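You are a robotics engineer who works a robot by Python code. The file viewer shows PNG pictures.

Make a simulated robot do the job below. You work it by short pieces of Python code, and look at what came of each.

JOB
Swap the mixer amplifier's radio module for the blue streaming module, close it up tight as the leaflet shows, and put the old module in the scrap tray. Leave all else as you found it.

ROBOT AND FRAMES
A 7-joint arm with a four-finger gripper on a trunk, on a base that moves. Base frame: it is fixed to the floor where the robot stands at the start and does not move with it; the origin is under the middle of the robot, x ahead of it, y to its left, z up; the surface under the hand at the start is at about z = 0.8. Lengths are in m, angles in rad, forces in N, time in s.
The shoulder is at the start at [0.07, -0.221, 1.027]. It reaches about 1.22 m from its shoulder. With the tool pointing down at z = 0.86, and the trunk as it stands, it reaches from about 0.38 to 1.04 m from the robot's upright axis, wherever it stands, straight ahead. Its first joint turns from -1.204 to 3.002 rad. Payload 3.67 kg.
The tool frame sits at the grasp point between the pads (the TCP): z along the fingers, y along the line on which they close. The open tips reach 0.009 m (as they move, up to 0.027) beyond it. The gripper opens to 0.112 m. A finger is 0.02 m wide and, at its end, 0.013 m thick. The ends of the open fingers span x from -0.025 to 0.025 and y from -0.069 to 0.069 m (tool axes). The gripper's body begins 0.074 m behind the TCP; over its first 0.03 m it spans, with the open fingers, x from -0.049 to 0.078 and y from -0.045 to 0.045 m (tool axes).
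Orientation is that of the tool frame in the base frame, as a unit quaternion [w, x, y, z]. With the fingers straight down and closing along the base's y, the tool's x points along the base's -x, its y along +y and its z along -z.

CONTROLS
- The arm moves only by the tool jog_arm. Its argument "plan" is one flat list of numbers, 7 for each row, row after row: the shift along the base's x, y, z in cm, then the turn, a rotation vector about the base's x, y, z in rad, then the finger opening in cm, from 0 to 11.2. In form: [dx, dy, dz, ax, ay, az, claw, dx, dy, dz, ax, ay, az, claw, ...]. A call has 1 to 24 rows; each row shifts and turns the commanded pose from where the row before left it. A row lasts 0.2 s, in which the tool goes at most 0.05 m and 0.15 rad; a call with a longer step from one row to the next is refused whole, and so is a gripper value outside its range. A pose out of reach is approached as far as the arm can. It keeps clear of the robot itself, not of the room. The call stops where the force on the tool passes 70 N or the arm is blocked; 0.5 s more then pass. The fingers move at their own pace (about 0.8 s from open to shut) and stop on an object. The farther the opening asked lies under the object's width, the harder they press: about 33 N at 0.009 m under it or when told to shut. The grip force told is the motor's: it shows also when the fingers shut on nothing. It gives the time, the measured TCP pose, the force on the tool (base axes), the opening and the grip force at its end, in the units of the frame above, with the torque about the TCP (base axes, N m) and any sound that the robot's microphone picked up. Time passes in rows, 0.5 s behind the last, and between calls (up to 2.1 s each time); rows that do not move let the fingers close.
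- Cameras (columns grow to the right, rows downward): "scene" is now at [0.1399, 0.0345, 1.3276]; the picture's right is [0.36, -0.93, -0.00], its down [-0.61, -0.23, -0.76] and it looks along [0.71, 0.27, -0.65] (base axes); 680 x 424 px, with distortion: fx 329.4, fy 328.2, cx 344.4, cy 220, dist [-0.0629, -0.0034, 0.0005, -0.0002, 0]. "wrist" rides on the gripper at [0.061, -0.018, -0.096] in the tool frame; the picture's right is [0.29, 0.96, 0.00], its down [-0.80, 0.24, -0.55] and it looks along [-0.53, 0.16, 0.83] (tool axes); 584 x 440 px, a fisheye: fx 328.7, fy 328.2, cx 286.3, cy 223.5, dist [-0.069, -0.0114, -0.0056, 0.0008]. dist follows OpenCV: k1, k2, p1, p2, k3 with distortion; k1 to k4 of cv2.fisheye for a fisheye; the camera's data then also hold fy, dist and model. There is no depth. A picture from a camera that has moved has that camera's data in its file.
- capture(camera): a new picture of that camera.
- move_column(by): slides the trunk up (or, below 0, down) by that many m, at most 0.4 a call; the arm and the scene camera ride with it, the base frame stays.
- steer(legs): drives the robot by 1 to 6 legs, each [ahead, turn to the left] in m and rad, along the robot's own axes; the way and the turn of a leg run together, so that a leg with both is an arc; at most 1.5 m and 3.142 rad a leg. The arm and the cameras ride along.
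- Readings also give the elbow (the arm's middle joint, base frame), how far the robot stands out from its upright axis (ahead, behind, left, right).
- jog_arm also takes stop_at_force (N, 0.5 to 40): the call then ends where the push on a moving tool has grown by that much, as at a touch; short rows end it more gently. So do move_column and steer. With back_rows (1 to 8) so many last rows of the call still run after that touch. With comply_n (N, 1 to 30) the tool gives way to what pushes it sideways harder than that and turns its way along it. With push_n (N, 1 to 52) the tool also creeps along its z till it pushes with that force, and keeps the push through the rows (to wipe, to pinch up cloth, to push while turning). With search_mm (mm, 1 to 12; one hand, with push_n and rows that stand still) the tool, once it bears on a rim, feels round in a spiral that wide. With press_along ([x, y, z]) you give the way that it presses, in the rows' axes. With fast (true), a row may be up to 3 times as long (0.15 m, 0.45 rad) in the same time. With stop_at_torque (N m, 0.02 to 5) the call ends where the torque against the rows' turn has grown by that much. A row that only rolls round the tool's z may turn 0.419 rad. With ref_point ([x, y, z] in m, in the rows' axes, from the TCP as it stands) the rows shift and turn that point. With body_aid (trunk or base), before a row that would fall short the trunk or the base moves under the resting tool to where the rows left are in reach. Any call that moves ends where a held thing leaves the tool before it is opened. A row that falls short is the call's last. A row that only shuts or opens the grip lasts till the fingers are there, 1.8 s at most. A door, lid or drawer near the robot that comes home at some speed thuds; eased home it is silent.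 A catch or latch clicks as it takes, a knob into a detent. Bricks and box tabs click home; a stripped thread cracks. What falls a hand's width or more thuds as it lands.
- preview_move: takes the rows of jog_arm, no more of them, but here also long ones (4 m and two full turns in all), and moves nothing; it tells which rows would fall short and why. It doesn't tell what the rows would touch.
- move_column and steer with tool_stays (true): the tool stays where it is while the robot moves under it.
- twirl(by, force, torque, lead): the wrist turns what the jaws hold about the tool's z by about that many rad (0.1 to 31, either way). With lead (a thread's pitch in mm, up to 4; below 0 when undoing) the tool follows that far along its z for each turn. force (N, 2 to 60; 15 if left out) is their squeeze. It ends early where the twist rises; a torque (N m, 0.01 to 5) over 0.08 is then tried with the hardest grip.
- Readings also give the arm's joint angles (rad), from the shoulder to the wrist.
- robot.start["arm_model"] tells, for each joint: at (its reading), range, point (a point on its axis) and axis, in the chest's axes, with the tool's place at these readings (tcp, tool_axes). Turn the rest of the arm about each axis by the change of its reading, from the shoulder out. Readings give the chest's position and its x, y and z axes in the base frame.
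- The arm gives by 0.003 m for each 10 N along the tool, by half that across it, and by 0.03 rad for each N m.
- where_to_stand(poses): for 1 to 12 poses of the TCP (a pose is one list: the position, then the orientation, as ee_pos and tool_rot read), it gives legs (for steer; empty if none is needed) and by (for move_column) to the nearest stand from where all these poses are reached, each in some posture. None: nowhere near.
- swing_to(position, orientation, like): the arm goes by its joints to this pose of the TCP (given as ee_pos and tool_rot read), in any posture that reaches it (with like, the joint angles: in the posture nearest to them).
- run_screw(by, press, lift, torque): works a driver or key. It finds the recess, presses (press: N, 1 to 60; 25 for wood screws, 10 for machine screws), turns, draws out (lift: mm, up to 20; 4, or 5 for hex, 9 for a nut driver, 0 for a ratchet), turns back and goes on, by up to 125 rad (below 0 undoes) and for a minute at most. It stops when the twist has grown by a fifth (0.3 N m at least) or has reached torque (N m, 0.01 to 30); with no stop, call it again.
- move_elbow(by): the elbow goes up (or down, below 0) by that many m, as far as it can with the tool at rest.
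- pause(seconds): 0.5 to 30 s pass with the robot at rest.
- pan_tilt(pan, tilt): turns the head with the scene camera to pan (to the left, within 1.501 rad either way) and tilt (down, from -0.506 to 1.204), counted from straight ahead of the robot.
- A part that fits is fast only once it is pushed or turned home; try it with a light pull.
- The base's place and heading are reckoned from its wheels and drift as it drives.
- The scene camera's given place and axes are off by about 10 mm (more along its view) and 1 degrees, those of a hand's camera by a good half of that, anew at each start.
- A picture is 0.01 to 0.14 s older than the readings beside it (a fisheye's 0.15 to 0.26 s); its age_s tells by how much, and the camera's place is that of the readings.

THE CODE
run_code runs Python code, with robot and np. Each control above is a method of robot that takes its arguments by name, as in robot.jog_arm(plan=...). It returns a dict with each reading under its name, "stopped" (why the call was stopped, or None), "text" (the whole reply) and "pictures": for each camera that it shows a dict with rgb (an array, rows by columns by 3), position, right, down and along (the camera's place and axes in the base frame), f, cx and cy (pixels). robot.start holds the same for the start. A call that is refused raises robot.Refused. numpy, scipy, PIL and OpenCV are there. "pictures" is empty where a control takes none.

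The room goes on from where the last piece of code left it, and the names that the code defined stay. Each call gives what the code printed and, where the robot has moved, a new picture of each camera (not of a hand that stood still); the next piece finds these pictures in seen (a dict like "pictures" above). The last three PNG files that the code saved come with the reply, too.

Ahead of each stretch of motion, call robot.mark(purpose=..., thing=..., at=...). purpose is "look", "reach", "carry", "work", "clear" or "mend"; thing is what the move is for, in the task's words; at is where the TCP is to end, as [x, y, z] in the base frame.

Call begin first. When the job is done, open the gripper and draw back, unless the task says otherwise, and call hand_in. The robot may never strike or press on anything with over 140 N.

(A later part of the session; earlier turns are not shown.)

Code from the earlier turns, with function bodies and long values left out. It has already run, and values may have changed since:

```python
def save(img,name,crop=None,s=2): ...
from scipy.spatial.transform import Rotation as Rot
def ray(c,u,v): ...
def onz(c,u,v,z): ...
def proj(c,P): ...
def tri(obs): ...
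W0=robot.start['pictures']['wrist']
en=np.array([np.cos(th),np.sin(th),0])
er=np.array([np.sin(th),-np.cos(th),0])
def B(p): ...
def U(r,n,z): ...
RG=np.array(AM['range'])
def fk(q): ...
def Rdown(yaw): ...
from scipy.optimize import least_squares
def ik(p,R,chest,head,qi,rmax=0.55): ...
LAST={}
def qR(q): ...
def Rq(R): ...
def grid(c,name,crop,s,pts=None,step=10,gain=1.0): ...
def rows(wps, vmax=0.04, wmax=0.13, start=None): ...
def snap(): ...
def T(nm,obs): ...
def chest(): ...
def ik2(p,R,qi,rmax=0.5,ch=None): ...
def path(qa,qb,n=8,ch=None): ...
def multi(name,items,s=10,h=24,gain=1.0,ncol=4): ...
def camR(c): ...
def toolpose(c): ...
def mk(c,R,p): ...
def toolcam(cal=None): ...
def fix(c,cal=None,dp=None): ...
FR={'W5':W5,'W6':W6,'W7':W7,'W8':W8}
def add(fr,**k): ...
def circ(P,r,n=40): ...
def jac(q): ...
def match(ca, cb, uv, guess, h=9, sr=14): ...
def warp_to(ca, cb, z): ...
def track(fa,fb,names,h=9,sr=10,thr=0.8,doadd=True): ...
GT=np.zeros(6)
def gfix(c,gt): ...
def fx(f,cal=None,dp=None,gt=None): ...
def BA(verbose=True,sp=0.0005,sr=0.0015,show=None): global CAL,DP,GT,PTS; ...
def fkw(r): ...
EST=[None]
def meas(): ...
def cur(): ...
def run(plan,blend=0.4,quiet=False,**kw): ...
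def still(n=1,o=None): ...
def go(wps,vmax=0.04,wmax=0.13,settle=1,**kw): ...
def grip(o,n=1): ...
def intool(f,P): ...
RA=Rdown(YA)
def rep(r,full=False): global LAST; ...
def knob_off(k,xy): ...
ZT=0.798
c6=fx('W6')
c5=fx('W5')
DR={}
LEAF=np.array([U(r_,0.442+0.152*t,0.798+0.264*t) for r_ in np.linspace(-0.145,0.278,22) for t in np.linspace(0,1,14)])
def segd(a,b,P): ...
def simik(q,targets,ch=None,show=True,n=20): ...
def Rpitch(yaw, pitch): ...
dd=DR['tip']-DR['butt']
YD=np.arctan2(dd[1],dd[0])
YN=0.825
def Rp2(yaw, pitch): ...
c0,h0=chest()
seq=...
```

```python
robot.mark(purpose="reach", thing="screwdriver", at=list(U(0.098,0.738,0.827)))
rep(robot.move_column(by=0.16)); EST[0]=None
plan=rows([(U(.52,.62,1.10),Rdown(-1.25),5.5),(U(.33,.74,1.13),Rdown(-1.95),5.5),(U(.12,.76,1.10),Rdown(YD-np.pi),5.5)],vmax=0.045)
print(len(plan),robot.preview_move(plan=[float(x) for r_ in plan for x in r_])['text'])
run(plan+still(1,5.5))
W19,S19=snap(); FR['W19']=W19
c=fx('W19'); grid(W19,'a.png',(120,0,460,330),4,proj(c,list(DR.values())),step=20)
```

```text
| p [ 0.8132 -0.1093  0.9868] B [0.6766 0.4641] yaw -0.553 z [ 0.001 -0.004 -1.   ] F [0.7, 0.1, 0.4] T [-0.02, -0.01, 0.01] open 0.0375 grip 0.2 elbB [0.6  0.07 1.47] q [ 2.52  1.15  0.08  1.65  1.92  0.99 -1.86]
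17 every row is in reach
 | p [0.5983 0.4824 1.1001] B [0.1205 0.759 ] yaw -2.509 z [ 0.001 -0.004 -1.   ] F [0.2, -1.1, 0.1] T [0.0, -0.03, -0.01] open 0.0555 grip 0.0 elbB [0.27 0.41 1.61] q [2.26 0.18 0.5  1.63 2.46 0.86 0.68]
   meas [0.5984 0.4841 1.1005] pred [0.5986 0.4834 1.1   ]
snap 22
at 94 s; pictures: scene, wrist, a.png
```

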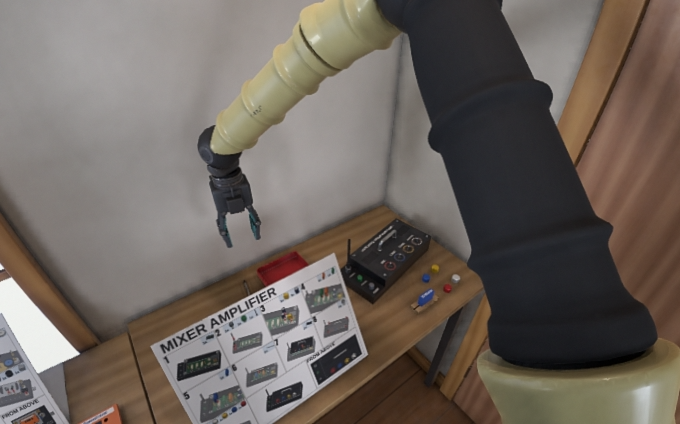

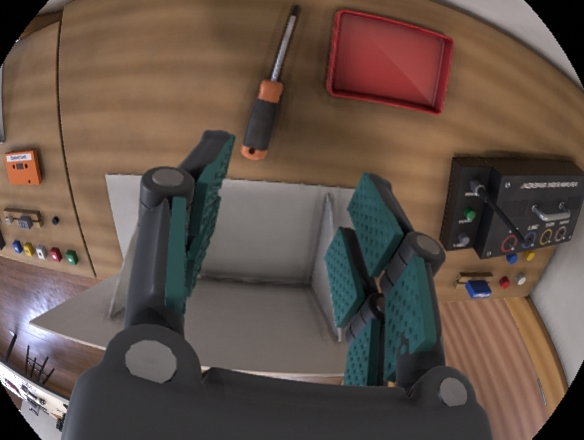

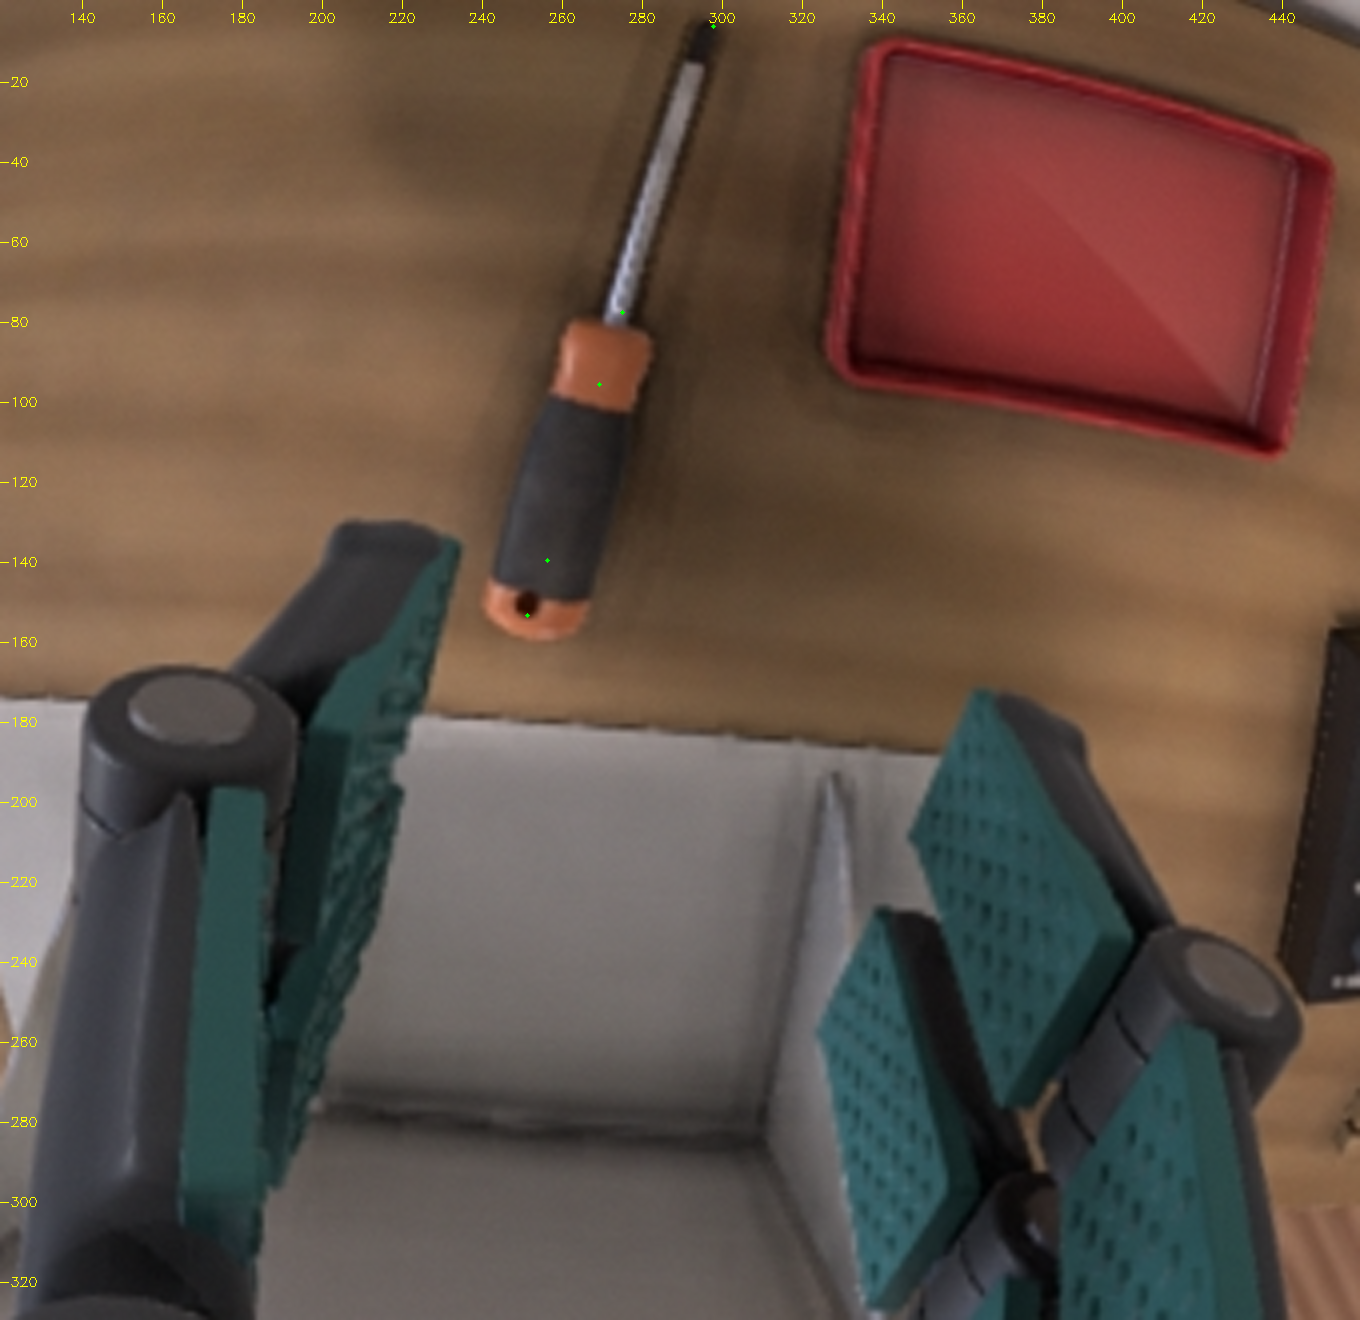

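```python
c=fx('W19')
DR2={}
for n,(u,v) in dict(tip=(295.7,4.5),dark=(293.2,15),neck=(273,81),butt=(251.8,158),rub0=(254.3,146),rub1=(267.7,99)).items():
    DR2[n]=onz(c,u,v,ZT+0.016); print(n,DR2[n],B(DR2[n]))
dd=DR2['tip']-DR2['butt']; print(np.linalg.norm(dd),np.arctan2(dd[1],dd[0]))
T('tip',[(c6,290.7,209.2),(c,295.7,4.5)]);T('dark',[(c6,288.7,202.3),(c,293.2,15)]);T('hole',[(c6,255.5,98),(c,251,150.7)])
T('trayA',[(c6,228.5,172.5),(c,331.5,95.5)]);T('trayB',[(c6,263.3,226.5),(c,339,9.5)]);T('trayC',[(c6,190.5,256.5),(c,452,38.5)]);T('trayD',[(c6,155.5,212),(c,440.5,113.5)])
print('widths',[np.linalg.norm(onz(c,*a,ZT+.016)-onz(c,*b,ZT+.016)).round(4) for a,b in (((240.3,149),(266.7,154)),((242.5,144),(267,149.5)),((247,123),(273.8,128)),((257.5,98),(278,103)),((259.3,85),(282.3,89)))])
YD=float(np.arctan2(dd[1],dd[0])); dD=dd/np.linalg.norm(dd)
pG=DR2['butt']+0.058*dD; pG[2]=0.828
RD=Rdown(YD-np.pi)
go([([*(pG+0.012*dD)[:2],0.92],RD,5.5)])
W20,S20=snap(); FR['W20']=W20
c=fx('W20'); grid(W20,'a.png',(180,0,400,260),5,proj(c,list(DR2.values())),step=20)
```

```text
tip [0.6767 0.5666 0.814 ] [0.1222 0.8741 0.814 ]
dark [0.6661 0.5571 0.814 ] [0.1207 0.8599 0.814 ]
neck [0.597  0.5042 0.814 ] [0.1049 0.7744 0.814 ]
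butt [0.5143 0.4414 0.814 ] [0.0857 0.6723 0.814 ]
rub0 [0.5273 0.4522 0.814 ] [0.0881 0.689  0.814 ]
rub1 [0.5782 0.4901 0.814 ] [0.1005 0.7513 0.814 ]
0.205097408391513 0.6569075947073338
tip [0.6774 0.5651 0.813 ] B [0.1237 0.8735 0.813 ] [array([1.1, 0. ]), array([1.2, 0.7])]
dark [0.6663 0.5564 0.8151] B [0.1213 0.8595 0.8151] [array([ 0.5, -0. ]), array([0.6, 0.3])]
hole [0.5273 0.4553 0.8372] B [0.086  0.6914 0.8372] [array([ 0.1, -0. ]), array([0.1, 0.1])]
trayA [0.6417 0.4546 0.8352] B [0.1714 0.7675 0.8352] [array([-0.4,  0.1]), array([-0.5, -0.3])]
trayB [0.7114 0.5329 0.8312] B [0.1706 0.8723 0.8312] [array([ 0.9, -0.1]), array([1.1, 0.6])]
trayC [0.8223 0.4355 0.8234] B [0.3181 0.8745 0.8234] [array([ 0.4, -0.1]), array([0.5, 0.3])]
trayD [0.7488 0.3607 0.8322] B [0.3137 0.7696 0.8322] [array([-0.3,  0.1]), array([-0.3, -0.2])]
widths [np.float64(0.034), np.float64(0.0316), np.float64(0.0334), np.float64(0.0252), np.float64(0.0275)]
 | p [0.5694 0.4849 0.9204] B [0.0974 0.7415] yaw -2.482 z [-0.002 -0.001 -1.   ] F [-0.5, 0.7, 0.4] T [0.0, 0.02, 0.02] open 0.0555 grip 0.1 elbB [0.24 0.48 1.52] q [2.04 0.09 0.43 1.63 2.36 0.61 0.75]
   meas [0.5697 0.4852 0.9205] pred [0.5698 0.4841 0.92  ]
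snap 23
at 96 s; pictures: scene, wrist, a.png
```

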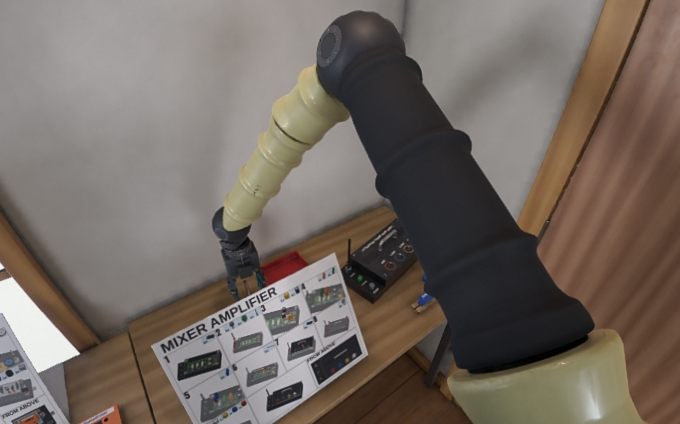

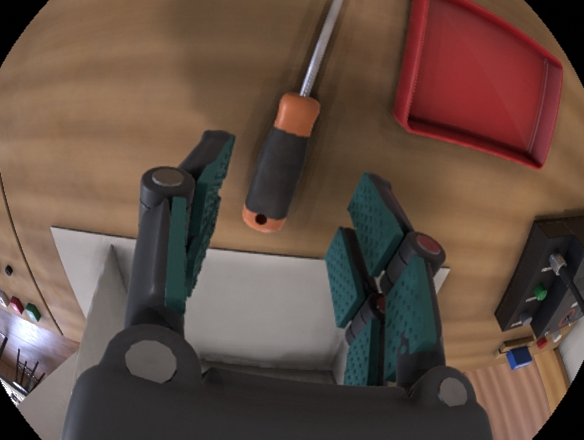

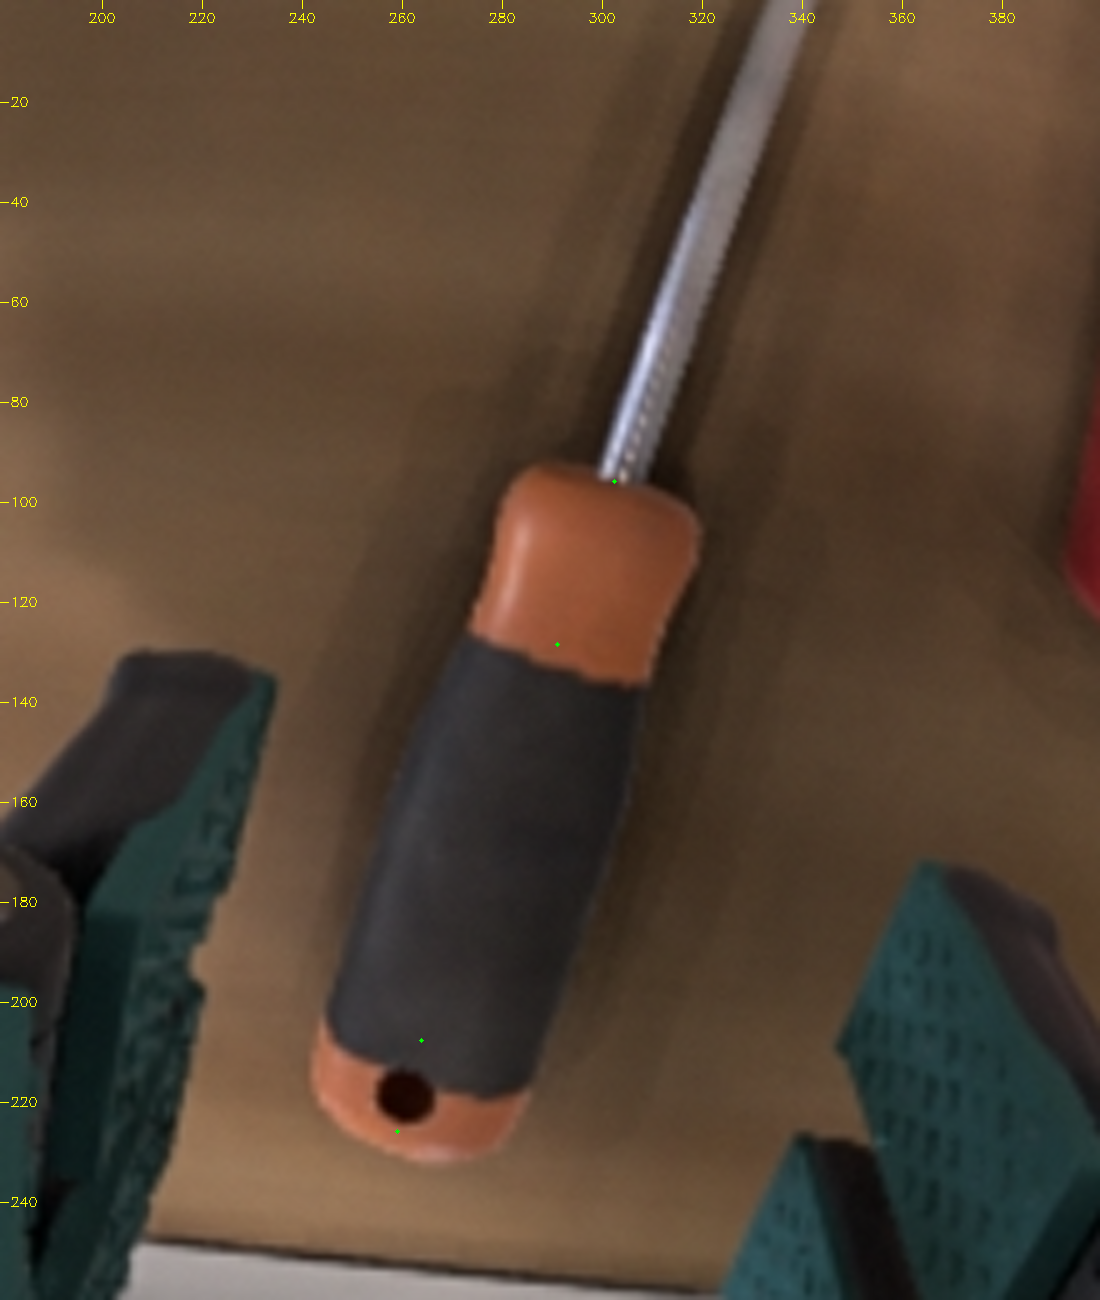

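```python
c=fx('W20')
mids=[]
for a,b in (((241.8,212),(284.8,219.5)),((253.5,172),(299.5,180)),((273.5,126),(309.3,136.5)),((280,100),(319.5,107)),((299.5,93),(309.5,95)),((334,0),(344.5,1.5))):
    da=ray(c,*a); db=ray(c,*b); d=(da+db); t=(ZT+.016-c['position'][2])/d[2]; m=c['position']+t*d; mids.append(m)
    print(m,'lat',(m-DR2['butt'])@np.array([-dD[1],dD[0],0]),'along',(m-DR2['butt'])@dD,'w',np.linalg.norm(m-c['position'])*np.linalg.norm(da-db))
lat=np.mean([(m-DR2['butt'])@np.array([-dD[1],dD[0],0]) for m in mids[:4]])
BUTT0=DR2['butt']+0.003*dD+lat*np.array([-dD[1],dD[0],0])
pG=BUTT0+0.055*dD; pG[2]=0.8285
go([(pG+[0,0,0.025],RD,5.0)],vmax=0.03,settle=0)
r=go([(pG,RD,5.0)],vmax=0.005,stop_at_force=5)
W21,S21=snap()
if not r['stopped']:
    grip(1.8); W22,S22=snap(); DRV_HOME=meas()
```

```text
[0.5226 0.4467 0.814 ] lat -0.0008165470758346097 along 0.009818275220764255 w 0.03248238587341362
[0.55   0.4674 0.814 ] lat -0.001173912029380403 along 0.04420973319731303 w 0.032323171196331865
[0.5774 0.4883 0.814 ] lat -0.0013158731392865473 along 0.07858533892375048 w 0.024318515738781805
[0.5927 0.5009 0.814 ] lat -0.0007096947107263111 along 0.09846973348146594 w 0.025379080336199452
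[0.5988 0.5044 0.814 ] lat -0.0016395701529309152 along 0.1053946658905306 w 0.00640333596974837
[0.6534 0.5454 0.814 ] lat -0.0025628175354231696 along 0.1736772620905867 w 0.006448693153415086
 | p [0.5591 0.4761 0.8548] B [0.0956 0.7281] yaw -2.482 z [ 0.001 -0.002 -1.   ] F [-0.3, -0.2, -0.4] T [0.03, -0.01, 0.03] open 0.0496 grip 0.1 elbB [0.22 0.5  1.48] q [1.96 0.04 0.37 1.61 2.34 0.52 0.78]
   meas [0.5593 0.4763 0.8544] pred [0.5609 0.476  0.8535]
 | p [0.562  0.4754 0.8289] B [0.0983 0.7295] yaw -2.482 z [ 0.001 -0.002 -1.   ] F [0.3, 0.9, -0.1] T [0.01, 0.02, 0.0] open 0.0496 grip 0.1 elbB [0.22 0.51 1.46] q [1.92 0.04 0.36 1.59 2.32 0.5  0.79]
   meas [0.5617 0.4756 0.8285] pred [0.5609 0.476  0.8285]
snap 24
 | p [0.5621 0.4754 0.8288] B [0.0983 0.7296] yaw -2.482 z [-0.002 -0.001 -1.   ] F [-0.8, -0.1, -0.1] T [0.03, 0.06, 0.0] open 0.0333 grip 33.1 elbB [0.22 0.51 1.46] q [1.92 0.04 0.37 1.59 2.32 0.5  0.79]
    ['mean force: [-0.4, 0.18, 0.44]']
   meas [0.5618 0.4756 0.8283] pred [0.5612 0.4758 0.8285]
snap 25
at 100 s; pictures: scene, wrist
```

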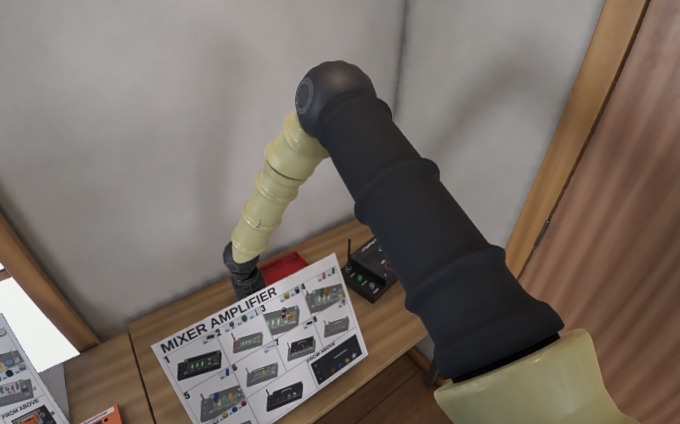

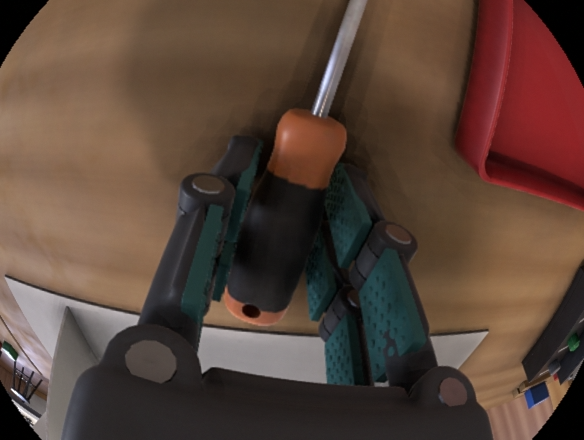

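```python
YN=0.824; RN=Rdown(YN-np.pi)
robot.mark(purpose="carry", thing="screwdriver", at=list(U(0.36,0.415,0.828)))
p,R=cur()
plan=rows([(p+[0,0,0.03],RD,1.8,0.015),(U(.12,.735,1.0),RD,1.8),(U(.2,.72,1.1),RD,1.8),(U(.33,.62,1.125),RN,1.8),(U(.37,.48,1.07),RN,1.8),(U(.365,.425,.97),RN,1.8),(U(.36,.42,.89),RN,1.8,0.03)],vmax=0.045)
print(len(plan),robot.preview_move(plan=[float(x) for r_ in plan[:24] for x in r_])['text'])
run(plan+still(1))
W23,S23=snap(); FR['W23']=W23
grid(W23,'a.png',(0,0,584,440),2.3,step=20)
```

```text
23 every row is in reach
 | p [0.5503 0.0699 0.8897] B [0.3614 0.4208] yaw -2.319 z [-0.002  0.004 -1.   ] F [-0.5, 0.8, -0.5] T [-0.03, 0.02, 0.03] open 0.0333 grip 32.8 elbB [0.42 0.34 1.58] q [ 2.26  0.48 -0.1   2.2   1.52  0.21  0.97]
   meas [0.5501 0.0708 0.8898] pred [0.5487 0.0703 0.89  ]
snap 26
at 105 s; pictures: scene, wrist, a.png
```

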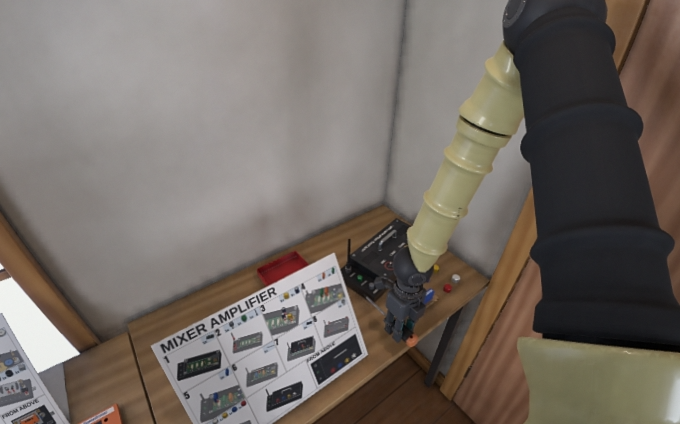

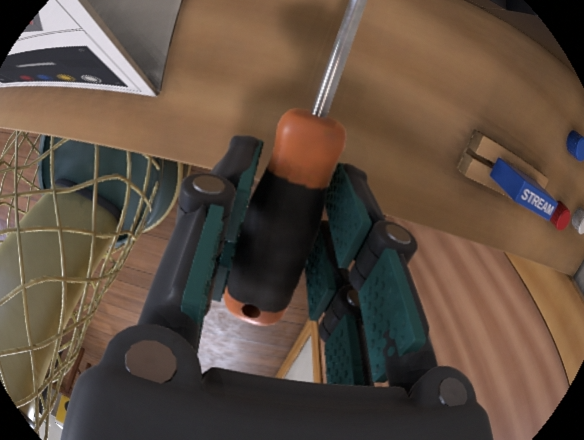

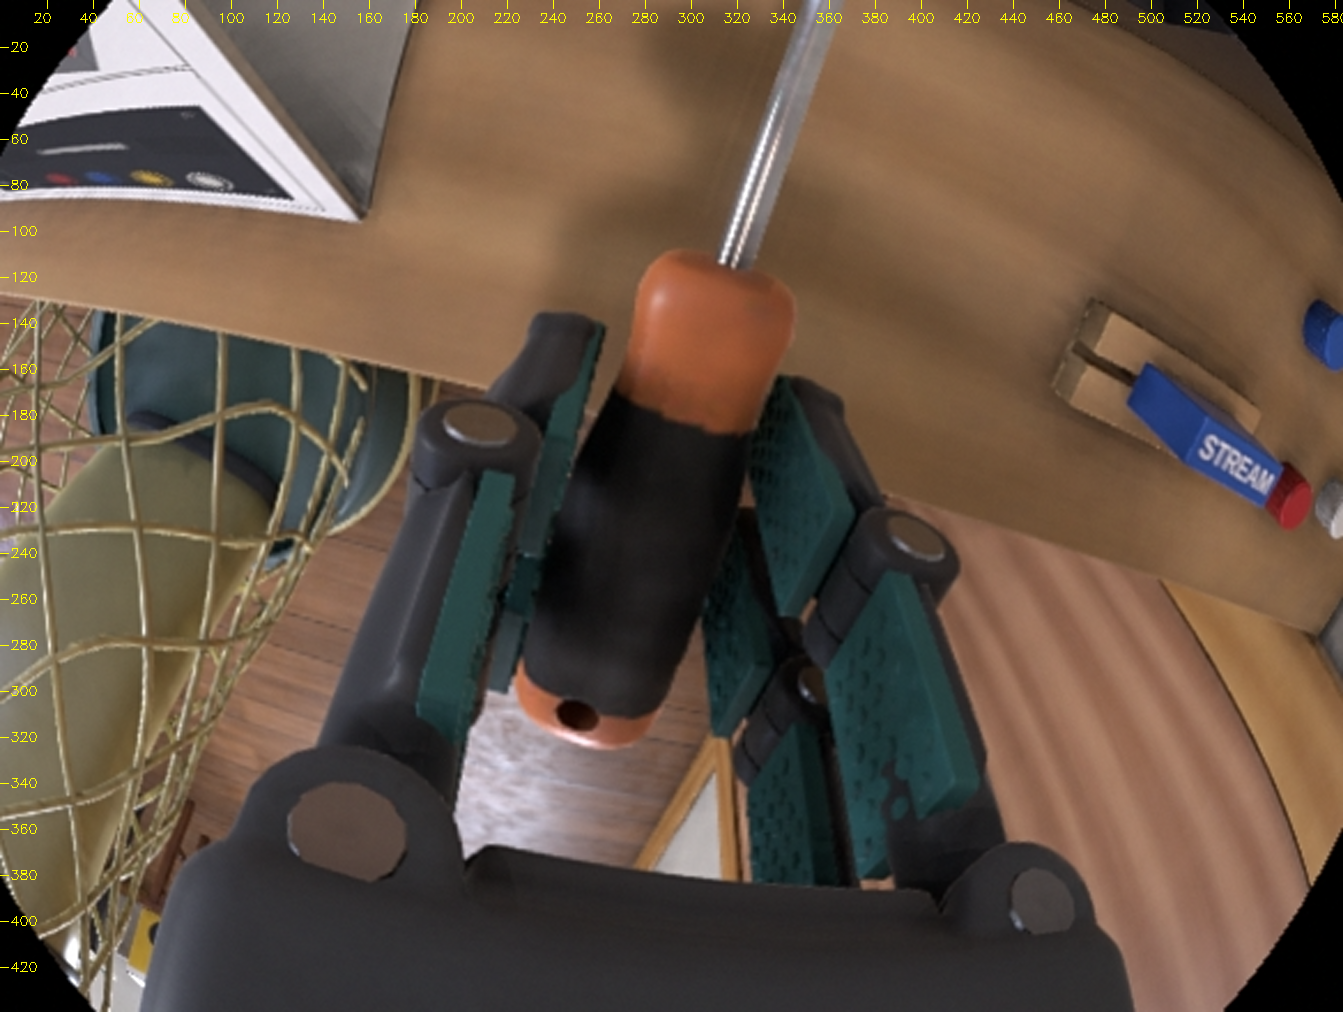

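```python
c=fx('W23')
E=np.array([onz(c,u,v,ZT) for u,v in ((5,128),(100,146.5),(210,168),(390,215),(505,252),(571,276))])
print([B(e)[:2] for e in E]); print('leaf',B(onz(c,157,95.5,ZT)))
t=toolcam()
for n,(u,v) in dict(buttsil=(256,325),hole=(250,311),neck=(319.5,116),shaft=(356.5,0)).items(): print(n,onz(t,u,v,0.0145))
# butt end: tangent to the rounded end (centre c, radius about 0.016)
d=ray(t,256,325); 
for x in (-0.036,-0.039,-0.042,-0.045):
    w=np.array([x,0,0.0145])-t['position']; print(x,np.linalg.norm(w-(w@d)*d))
pHz=U(0.36,0.335,0.815); RH=Rp2(YN,np.pi/2)
for qi in ([1.5,1.5,0.5,2.0,1.0,1.0,0],[1.3,1.0,0.0,2.0,0,1.5,1],[1.2,1.9,1.0,2.0,0,0.8,0],[1.5,0.8,0,2,-1,1.8,2]):
    print(*ik2(pHz,RH,qi,0.9))
```

```text
[array([0.1116, 0.3986]), array([0.2326, 0.3957]), array([0.3168, 0.3969]), array([0.4456, 0.396 ]), array([0.5833, 0.3937]), array([0.771 , 0.3912])]
leaf [0.2732 0.4386 0.798 ]
buttsil [-0.073   0.0054  0.0145]
hole [-0.0621 -0.0004  0.0145]
neck [ 0.044  -0.0001  0.0145]
shaft [ 0.0907 -0.0016  0.0145]
-0.036 0.02310973721392957
-0.039 0.02126334150375934
-0.042 0.019427239619480625
-0.045 0.01760465268270157
[ 2.2946  2.443   0.0725  2.085   0.7418 -0.3906 -0.1843] 1.545910164428953e-07 [ 0.3659 -0.3202  1.0237]
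[ 1.4127  0.9717  0.1181  2.0851 -1.2625  1.791   2.5752] 1.3726978125318742e-07 [0.5817 0.2048 1.231 ]
[ 2.3033  2.5156  0.116   2.085   0.5385 -0.3436 -0.0089] 2.3093538301514837e-07 [ 0.335  -0.3276  1.0064]
[ 1.4234  0.901   0.0619  2.0851 -1.2175  1.8631  2.6008] 4.179852960520874e-08 [0.568  0.2372 1.2299]
at 105 s; pictures: none, as the robot has not moved
```

```python
NE=0.396; RE=0.36
pE=U(RE,NE-0.045+0.057,0.828)
go([(pE+[0,0,0.012],RN,1.8)],vmax=0.02,settle=0)
r=go([(pE+[0,0,-0.006],RN,1.8)],vmax=0.003,stop_at_force=3,settle=0)
EDGE_TOP=meas()
robot.mark(purpose="clear", thing="screwdriver", at=list(pE+[0,0,0.04]))
grip(4.8)
W24,S24=snap(); FR['W24']=W24
grid(W24,'a.png',(150,0,430,380),3.2,step=20,gain=1.2)
```

```text
| p [0.5407 0.0617 0.8388] B [0.3598 0.4083] yaw -2.319 z [-0.003  0.001 -1.   ] F [0.1, -0.1, -1.3] T [0.0, 0.04, -0.01] open 0.0333 grip 32.3 elbB [0.47 0.32 1.52] q [ 2.16  0.58 -0.03  2.17  1.24  0.3   1.18]
   meas [0.5419 0.062  0.8393] pred [0.5406 0.0614 0.84  ]
STOP stopped in row 6: the force on the tool changed by as much as was asked; the commanded pose now lies on the row's line, as far along as the tool got | p [0.5411 0.0604 0.828 ] B [0.361  0.4076] yaw -2.321 z [-0.003  0.001 -1.   ] F [-0.3, 0.0, -0.1] T [0.0, 0.05, -0.01] open 0.0333 grip 32.6 elbB [0.47 0.33 1.51] q [ 2.13  0.6  -0.01  2.16  1.21  0.32  1.2 ]
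   meas [0.5417 0.0616 0.8287] pred [0.5406 0.0614 0.822 ]
 | p [0.5403 0.0614 0.8283] B [0.3597 0.4078] yaw -2.321 z [-0.003  0.001 -1.   ] F [-0.4, -0.4, 0.9] T [0.02, 0.01, 0.0] open 0.0481 grip 0.0 elbB [0.48 0.32 1.51] q [ 2.13  0.61 -0.01  2.17  1.2   0.32  1.2 ]
    ['mean force: [0.14, -0.21, 0.07]']
   meas [0.5404 0.0611 0.8282] pred [0.5417 0.0616 0.8287]
snap 27
at 109 s; pictures: scene, wrist, a.png
```

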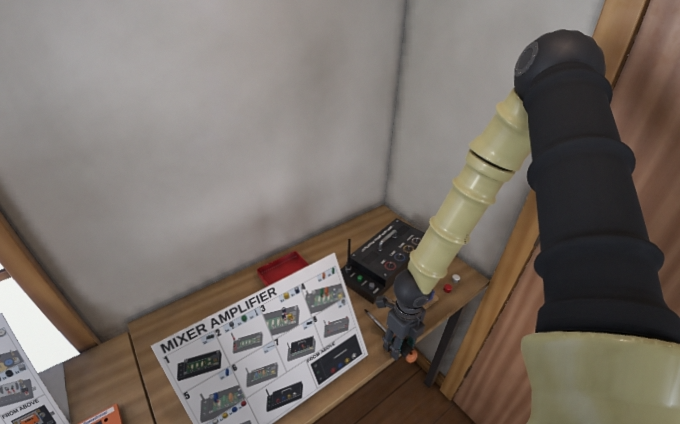

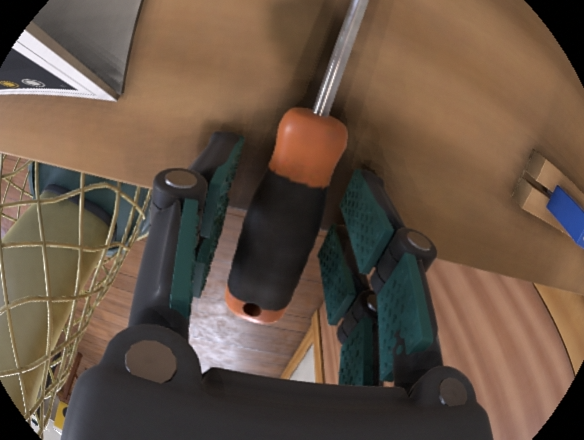

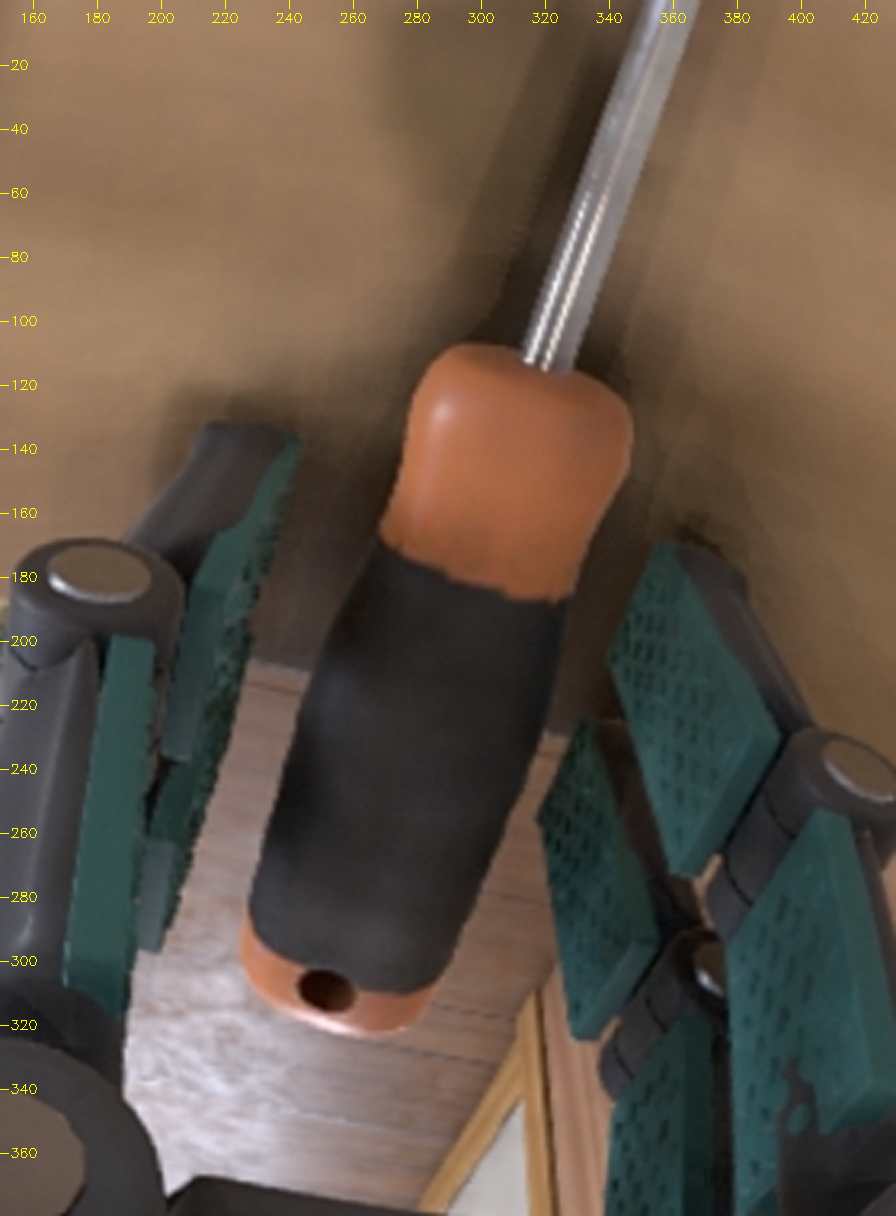

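```python
seq=[(U(RE,.385,.853),Rp2(YN,0.12),5.5),(U(RE,.33,.848),Rp2(YN,0.7),5.5),(U(RE,.305,.8145),Rp2(YN,np.pi/2),5.0)]
plan=rows(seq,vmax=0.03,wmax=0.12)
print(len(plan),robot.preview_move(plan=[float(x) for r_ in plan for x in r_])['text'])
q=simik(LAST['joint angles'],seq)
```

```text
15 every row is in reach
[ 2.23  0.83 -0.    2.27  0.92  0.47  1.31] elb [0.54 0.23 1.5 ] maxr 0.54 fore 0.175 hand 0.087 lim 0.24 j6 0.33
[ 2.69  1.42 -0.55  2.41 -0.24  0.65  1.7 ] elb [ 0.62 -0.04  1.35] maxr 0.62 fore 0.225 hand 0.102 lim 0.10 j6 0.50
[ 2.7   1.77 -0.82  2.09 -1.67  1.12  2.51] elb [ 0.58 -0.12  1.19] maxr 0.62 fore 0.340 hand 0.128 lim 0.10 j6 0.66
at 109 s; pictures: scene, wrist
```

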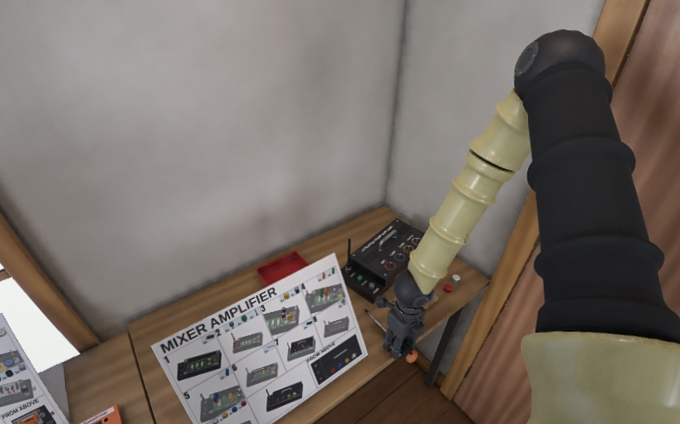

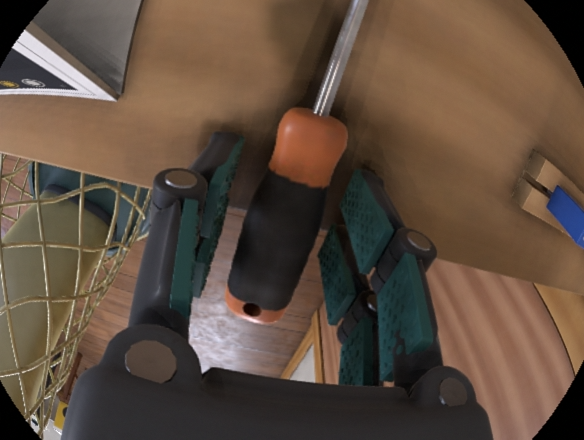

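```python
robot.mark(purpose="reach", thing="screwdriver", at=list(U(RE,0.365,0.8145)))
run(plan+still(1,5.0))
W25,S25=snap(); FR['W25']=W25
c=fx('W25')
ax=[U(0.3605,n_,0.8145) for n_ in (0.351,0.396,0.454,0.553)]
grid(W25,'a.png',(150,0,430,380),3.2,proj(c,ax+[U(r_,NE,ZT) for r_ in (0.3,0.32,0.34,0.38,0.4,0.42)]),step=20,gain=1.2)
```

```text
| p [ 0.4689 -0.0164  0.8136] B [0.3589 0.3022] yaw -0.131 z [0.683 0.731 0.005] F [0.1, -0.3, -0.3] T [0.0, 0.0, -0.02] open 0.0499 grip 0.1 elbB [ 0.58 -0.14  1.18] q [ 2.58  1.8  -0.69  2.09 -1.7   1.08  2.5 ]
   meas [ 0.469  -0.016   0.8134] pred [ 0.4716 -0.0151  0.8145]
snap 28
at 113 s; pictures: scene, wrist, a.png
```

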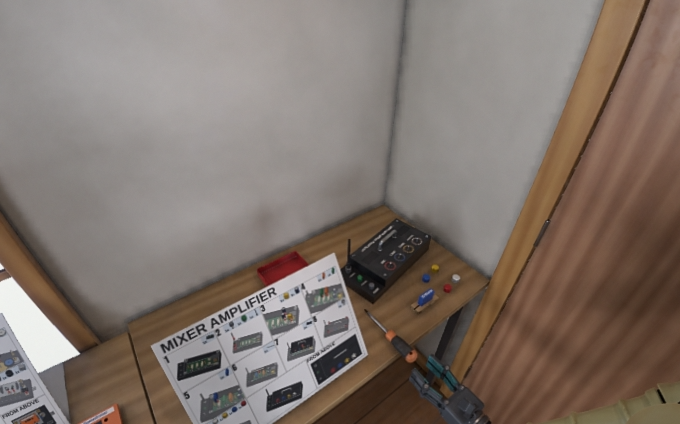

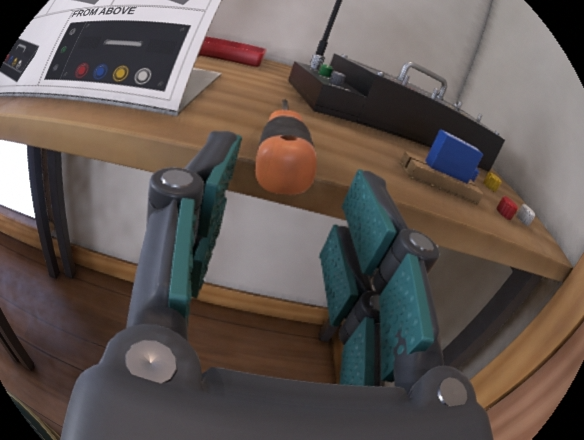

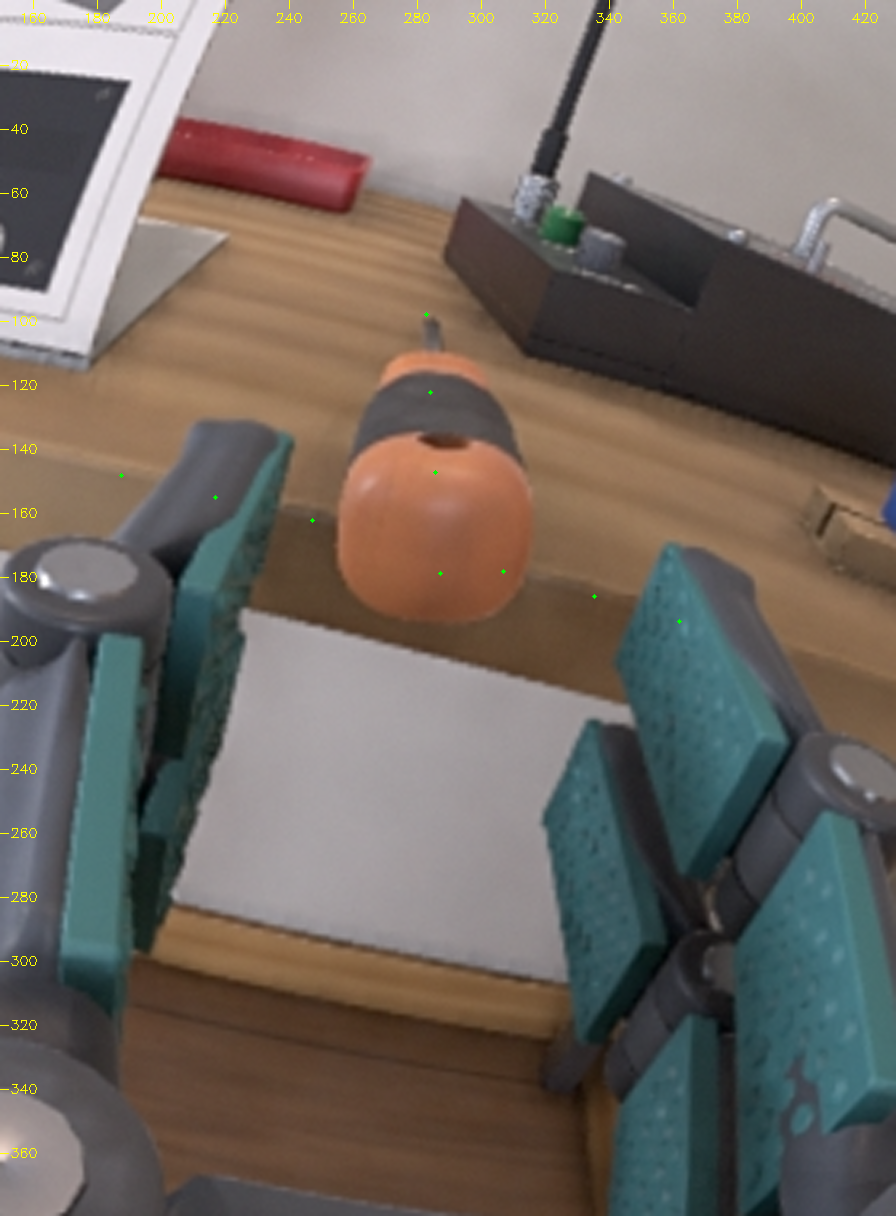

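```python
c4=fx('W24'); c5_=fx('W25')
H=T('hole',[(c4,251.5,309),(c5_,288.3,137.2)])
T('leafcorner',[(c4,117,100),(c5_,177.5,114.5)]); T('leafcorner',[(fx('W23'),157,95.5),(c5_,177.5,114.5)])
T('rubfront',[(c4,296.5,183),(c5_,285,116.5)])
# edge line from both views
def edgefit(obs):
    def f(x):
        o=[]
        for c,u,v in obs:
            d=ray(c,u,v); w=U(0.36,x[0],x[1])-c['position']; L=er+x[2]*en; nrm=np.cross(d,L); o.append(w@nrm/np.linalg.norm(nrm)*1000)
        return o
    s=least_squares(f,[0.396,0.798,0]); print('edge',s.x,np.round(s.fun,1))
multi('a.png',[(W24,236,207.5),(W24,323,229.5),(W24,100,176),(W24,500,273),(W25,180,145.5),(W25,247,159),(W25,325,181),(W25,415,208)],s=8,h=40,gain=1.4)
edgefit([(c4,236,207.5),(c4,323,229.5),(c4,100,176),(c4,500,273),(c5_,180,145.5),(c5_,247,159),(c5_,325,181),(c5_,415,208)])
for z in (0.8145,0.8165): print(z,B(onz(c5_,284,99,z)))
print(B(onz(c5_,285.7,165,0.8165)))
```

```text
hole [0.5104 0.0331 0.8306] B [0.3565 0.3668 0.8306] [array([-0., -0.]), array([0., 0.])]
leafcorner [0.5012 0.1387 0.8049] B [0.2789 0.4389 0.8049] [array([-0.2,  0. ]), array([0.1, 0.1])]
leafcorner [0.5011 0.1412 0.8048] B [0.2771 0.4407 0.8048] [array([ 2.2, -0.1]), array([-1.5, -0.9])]
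rubfront [0.5533 0.0784 0.8256] B [0.358  0.4291 0.8256] [array([-1.6, -0.6]), array([0.9, 0.1])]
edge [ 0.3966  0.7992 -0.0064] [ 0.4 -0.1 -0.  -0.2 -1.   0.6 -0.   0.4]
0.8145 [0.3618 0.5478 0.8145]
0.8165 [0.361  0.5376 0.8165]
[0.3593 0.3629 0.8165]
at 113 s; pictures: a.png
```

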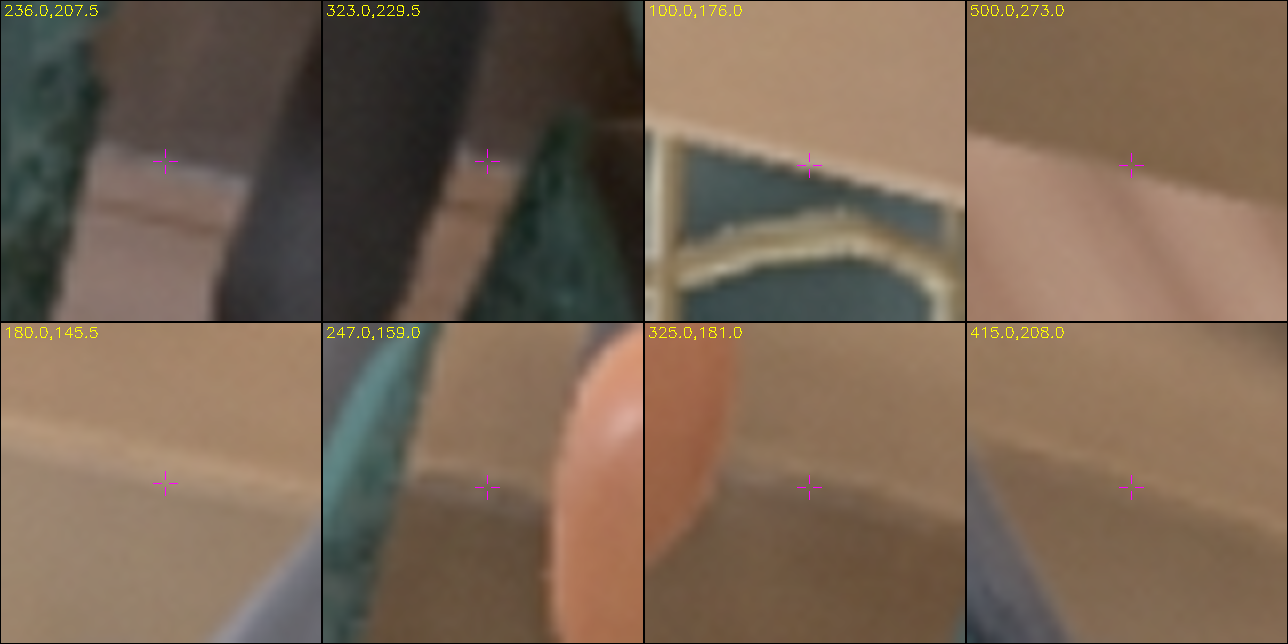

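```python
YH=0.824; RH=Rp2(YH,np.pi/2)
pH=U(0.3595,0.367,0.8153)
go([(pH-0.018*en,RH,5.0)],vmax=0.02,settle=0)
r=go([(pH,RH,5.0)],vmax=0.005,stop_at_force=4)
W26,S26=snap(); FR['W26']=W26
t=toolcam()
axT=[[0,0,z] for z in (-0.016,0.0,0.03,0.087,0.186)]
grid(W26,'a.png',(180,60,400,340),4.5,proj(t,axT),step=20,gain=1.2)
print(intool('W26',H), B(onz(fx('W26'),284,99,0.815)))
```

```text
| p [0.5006 0.0176 0.8158] B [0.3596 0.3487] yaw -0.234 z [0.683 0.73  0.003] F [0.3, -0.2, 0.8] T [0.03, -0.02, 0.02] open 0.0499 grip 0.0 elbB [ 0.57 -0.14  1.15] q [ 2.66  1.85 -0.66  2.08 -1.66  0.98  2.48]
   meas [0.5002 0.0182 0.8158] pred [0.5007 0.0179 0.8153]
 | p [0.5116 0.0301 0.8152] B [0.3594 0.3653] yaw -1.945 z [ 0.681  0.732 -0.002] F [0.1, 0.0, -0.6] T [0.0, 0.0, 0.0] open 0.0499 grip 0.2 elbB [ 0.56 -0.14  1.14] q [ 2.69  1.87 -0.65  2.08 -1.64  0.94  2.47]
   meas [0.5111 0.0305 0.815 ] pred [0.5128 0.0313 0.8153]
snap 29
[ 0.0158 -0.0017  0.0014] [0.3611 0.6051 0.815 ]
at 115 s; pictures: scene, wrist, a.png
```

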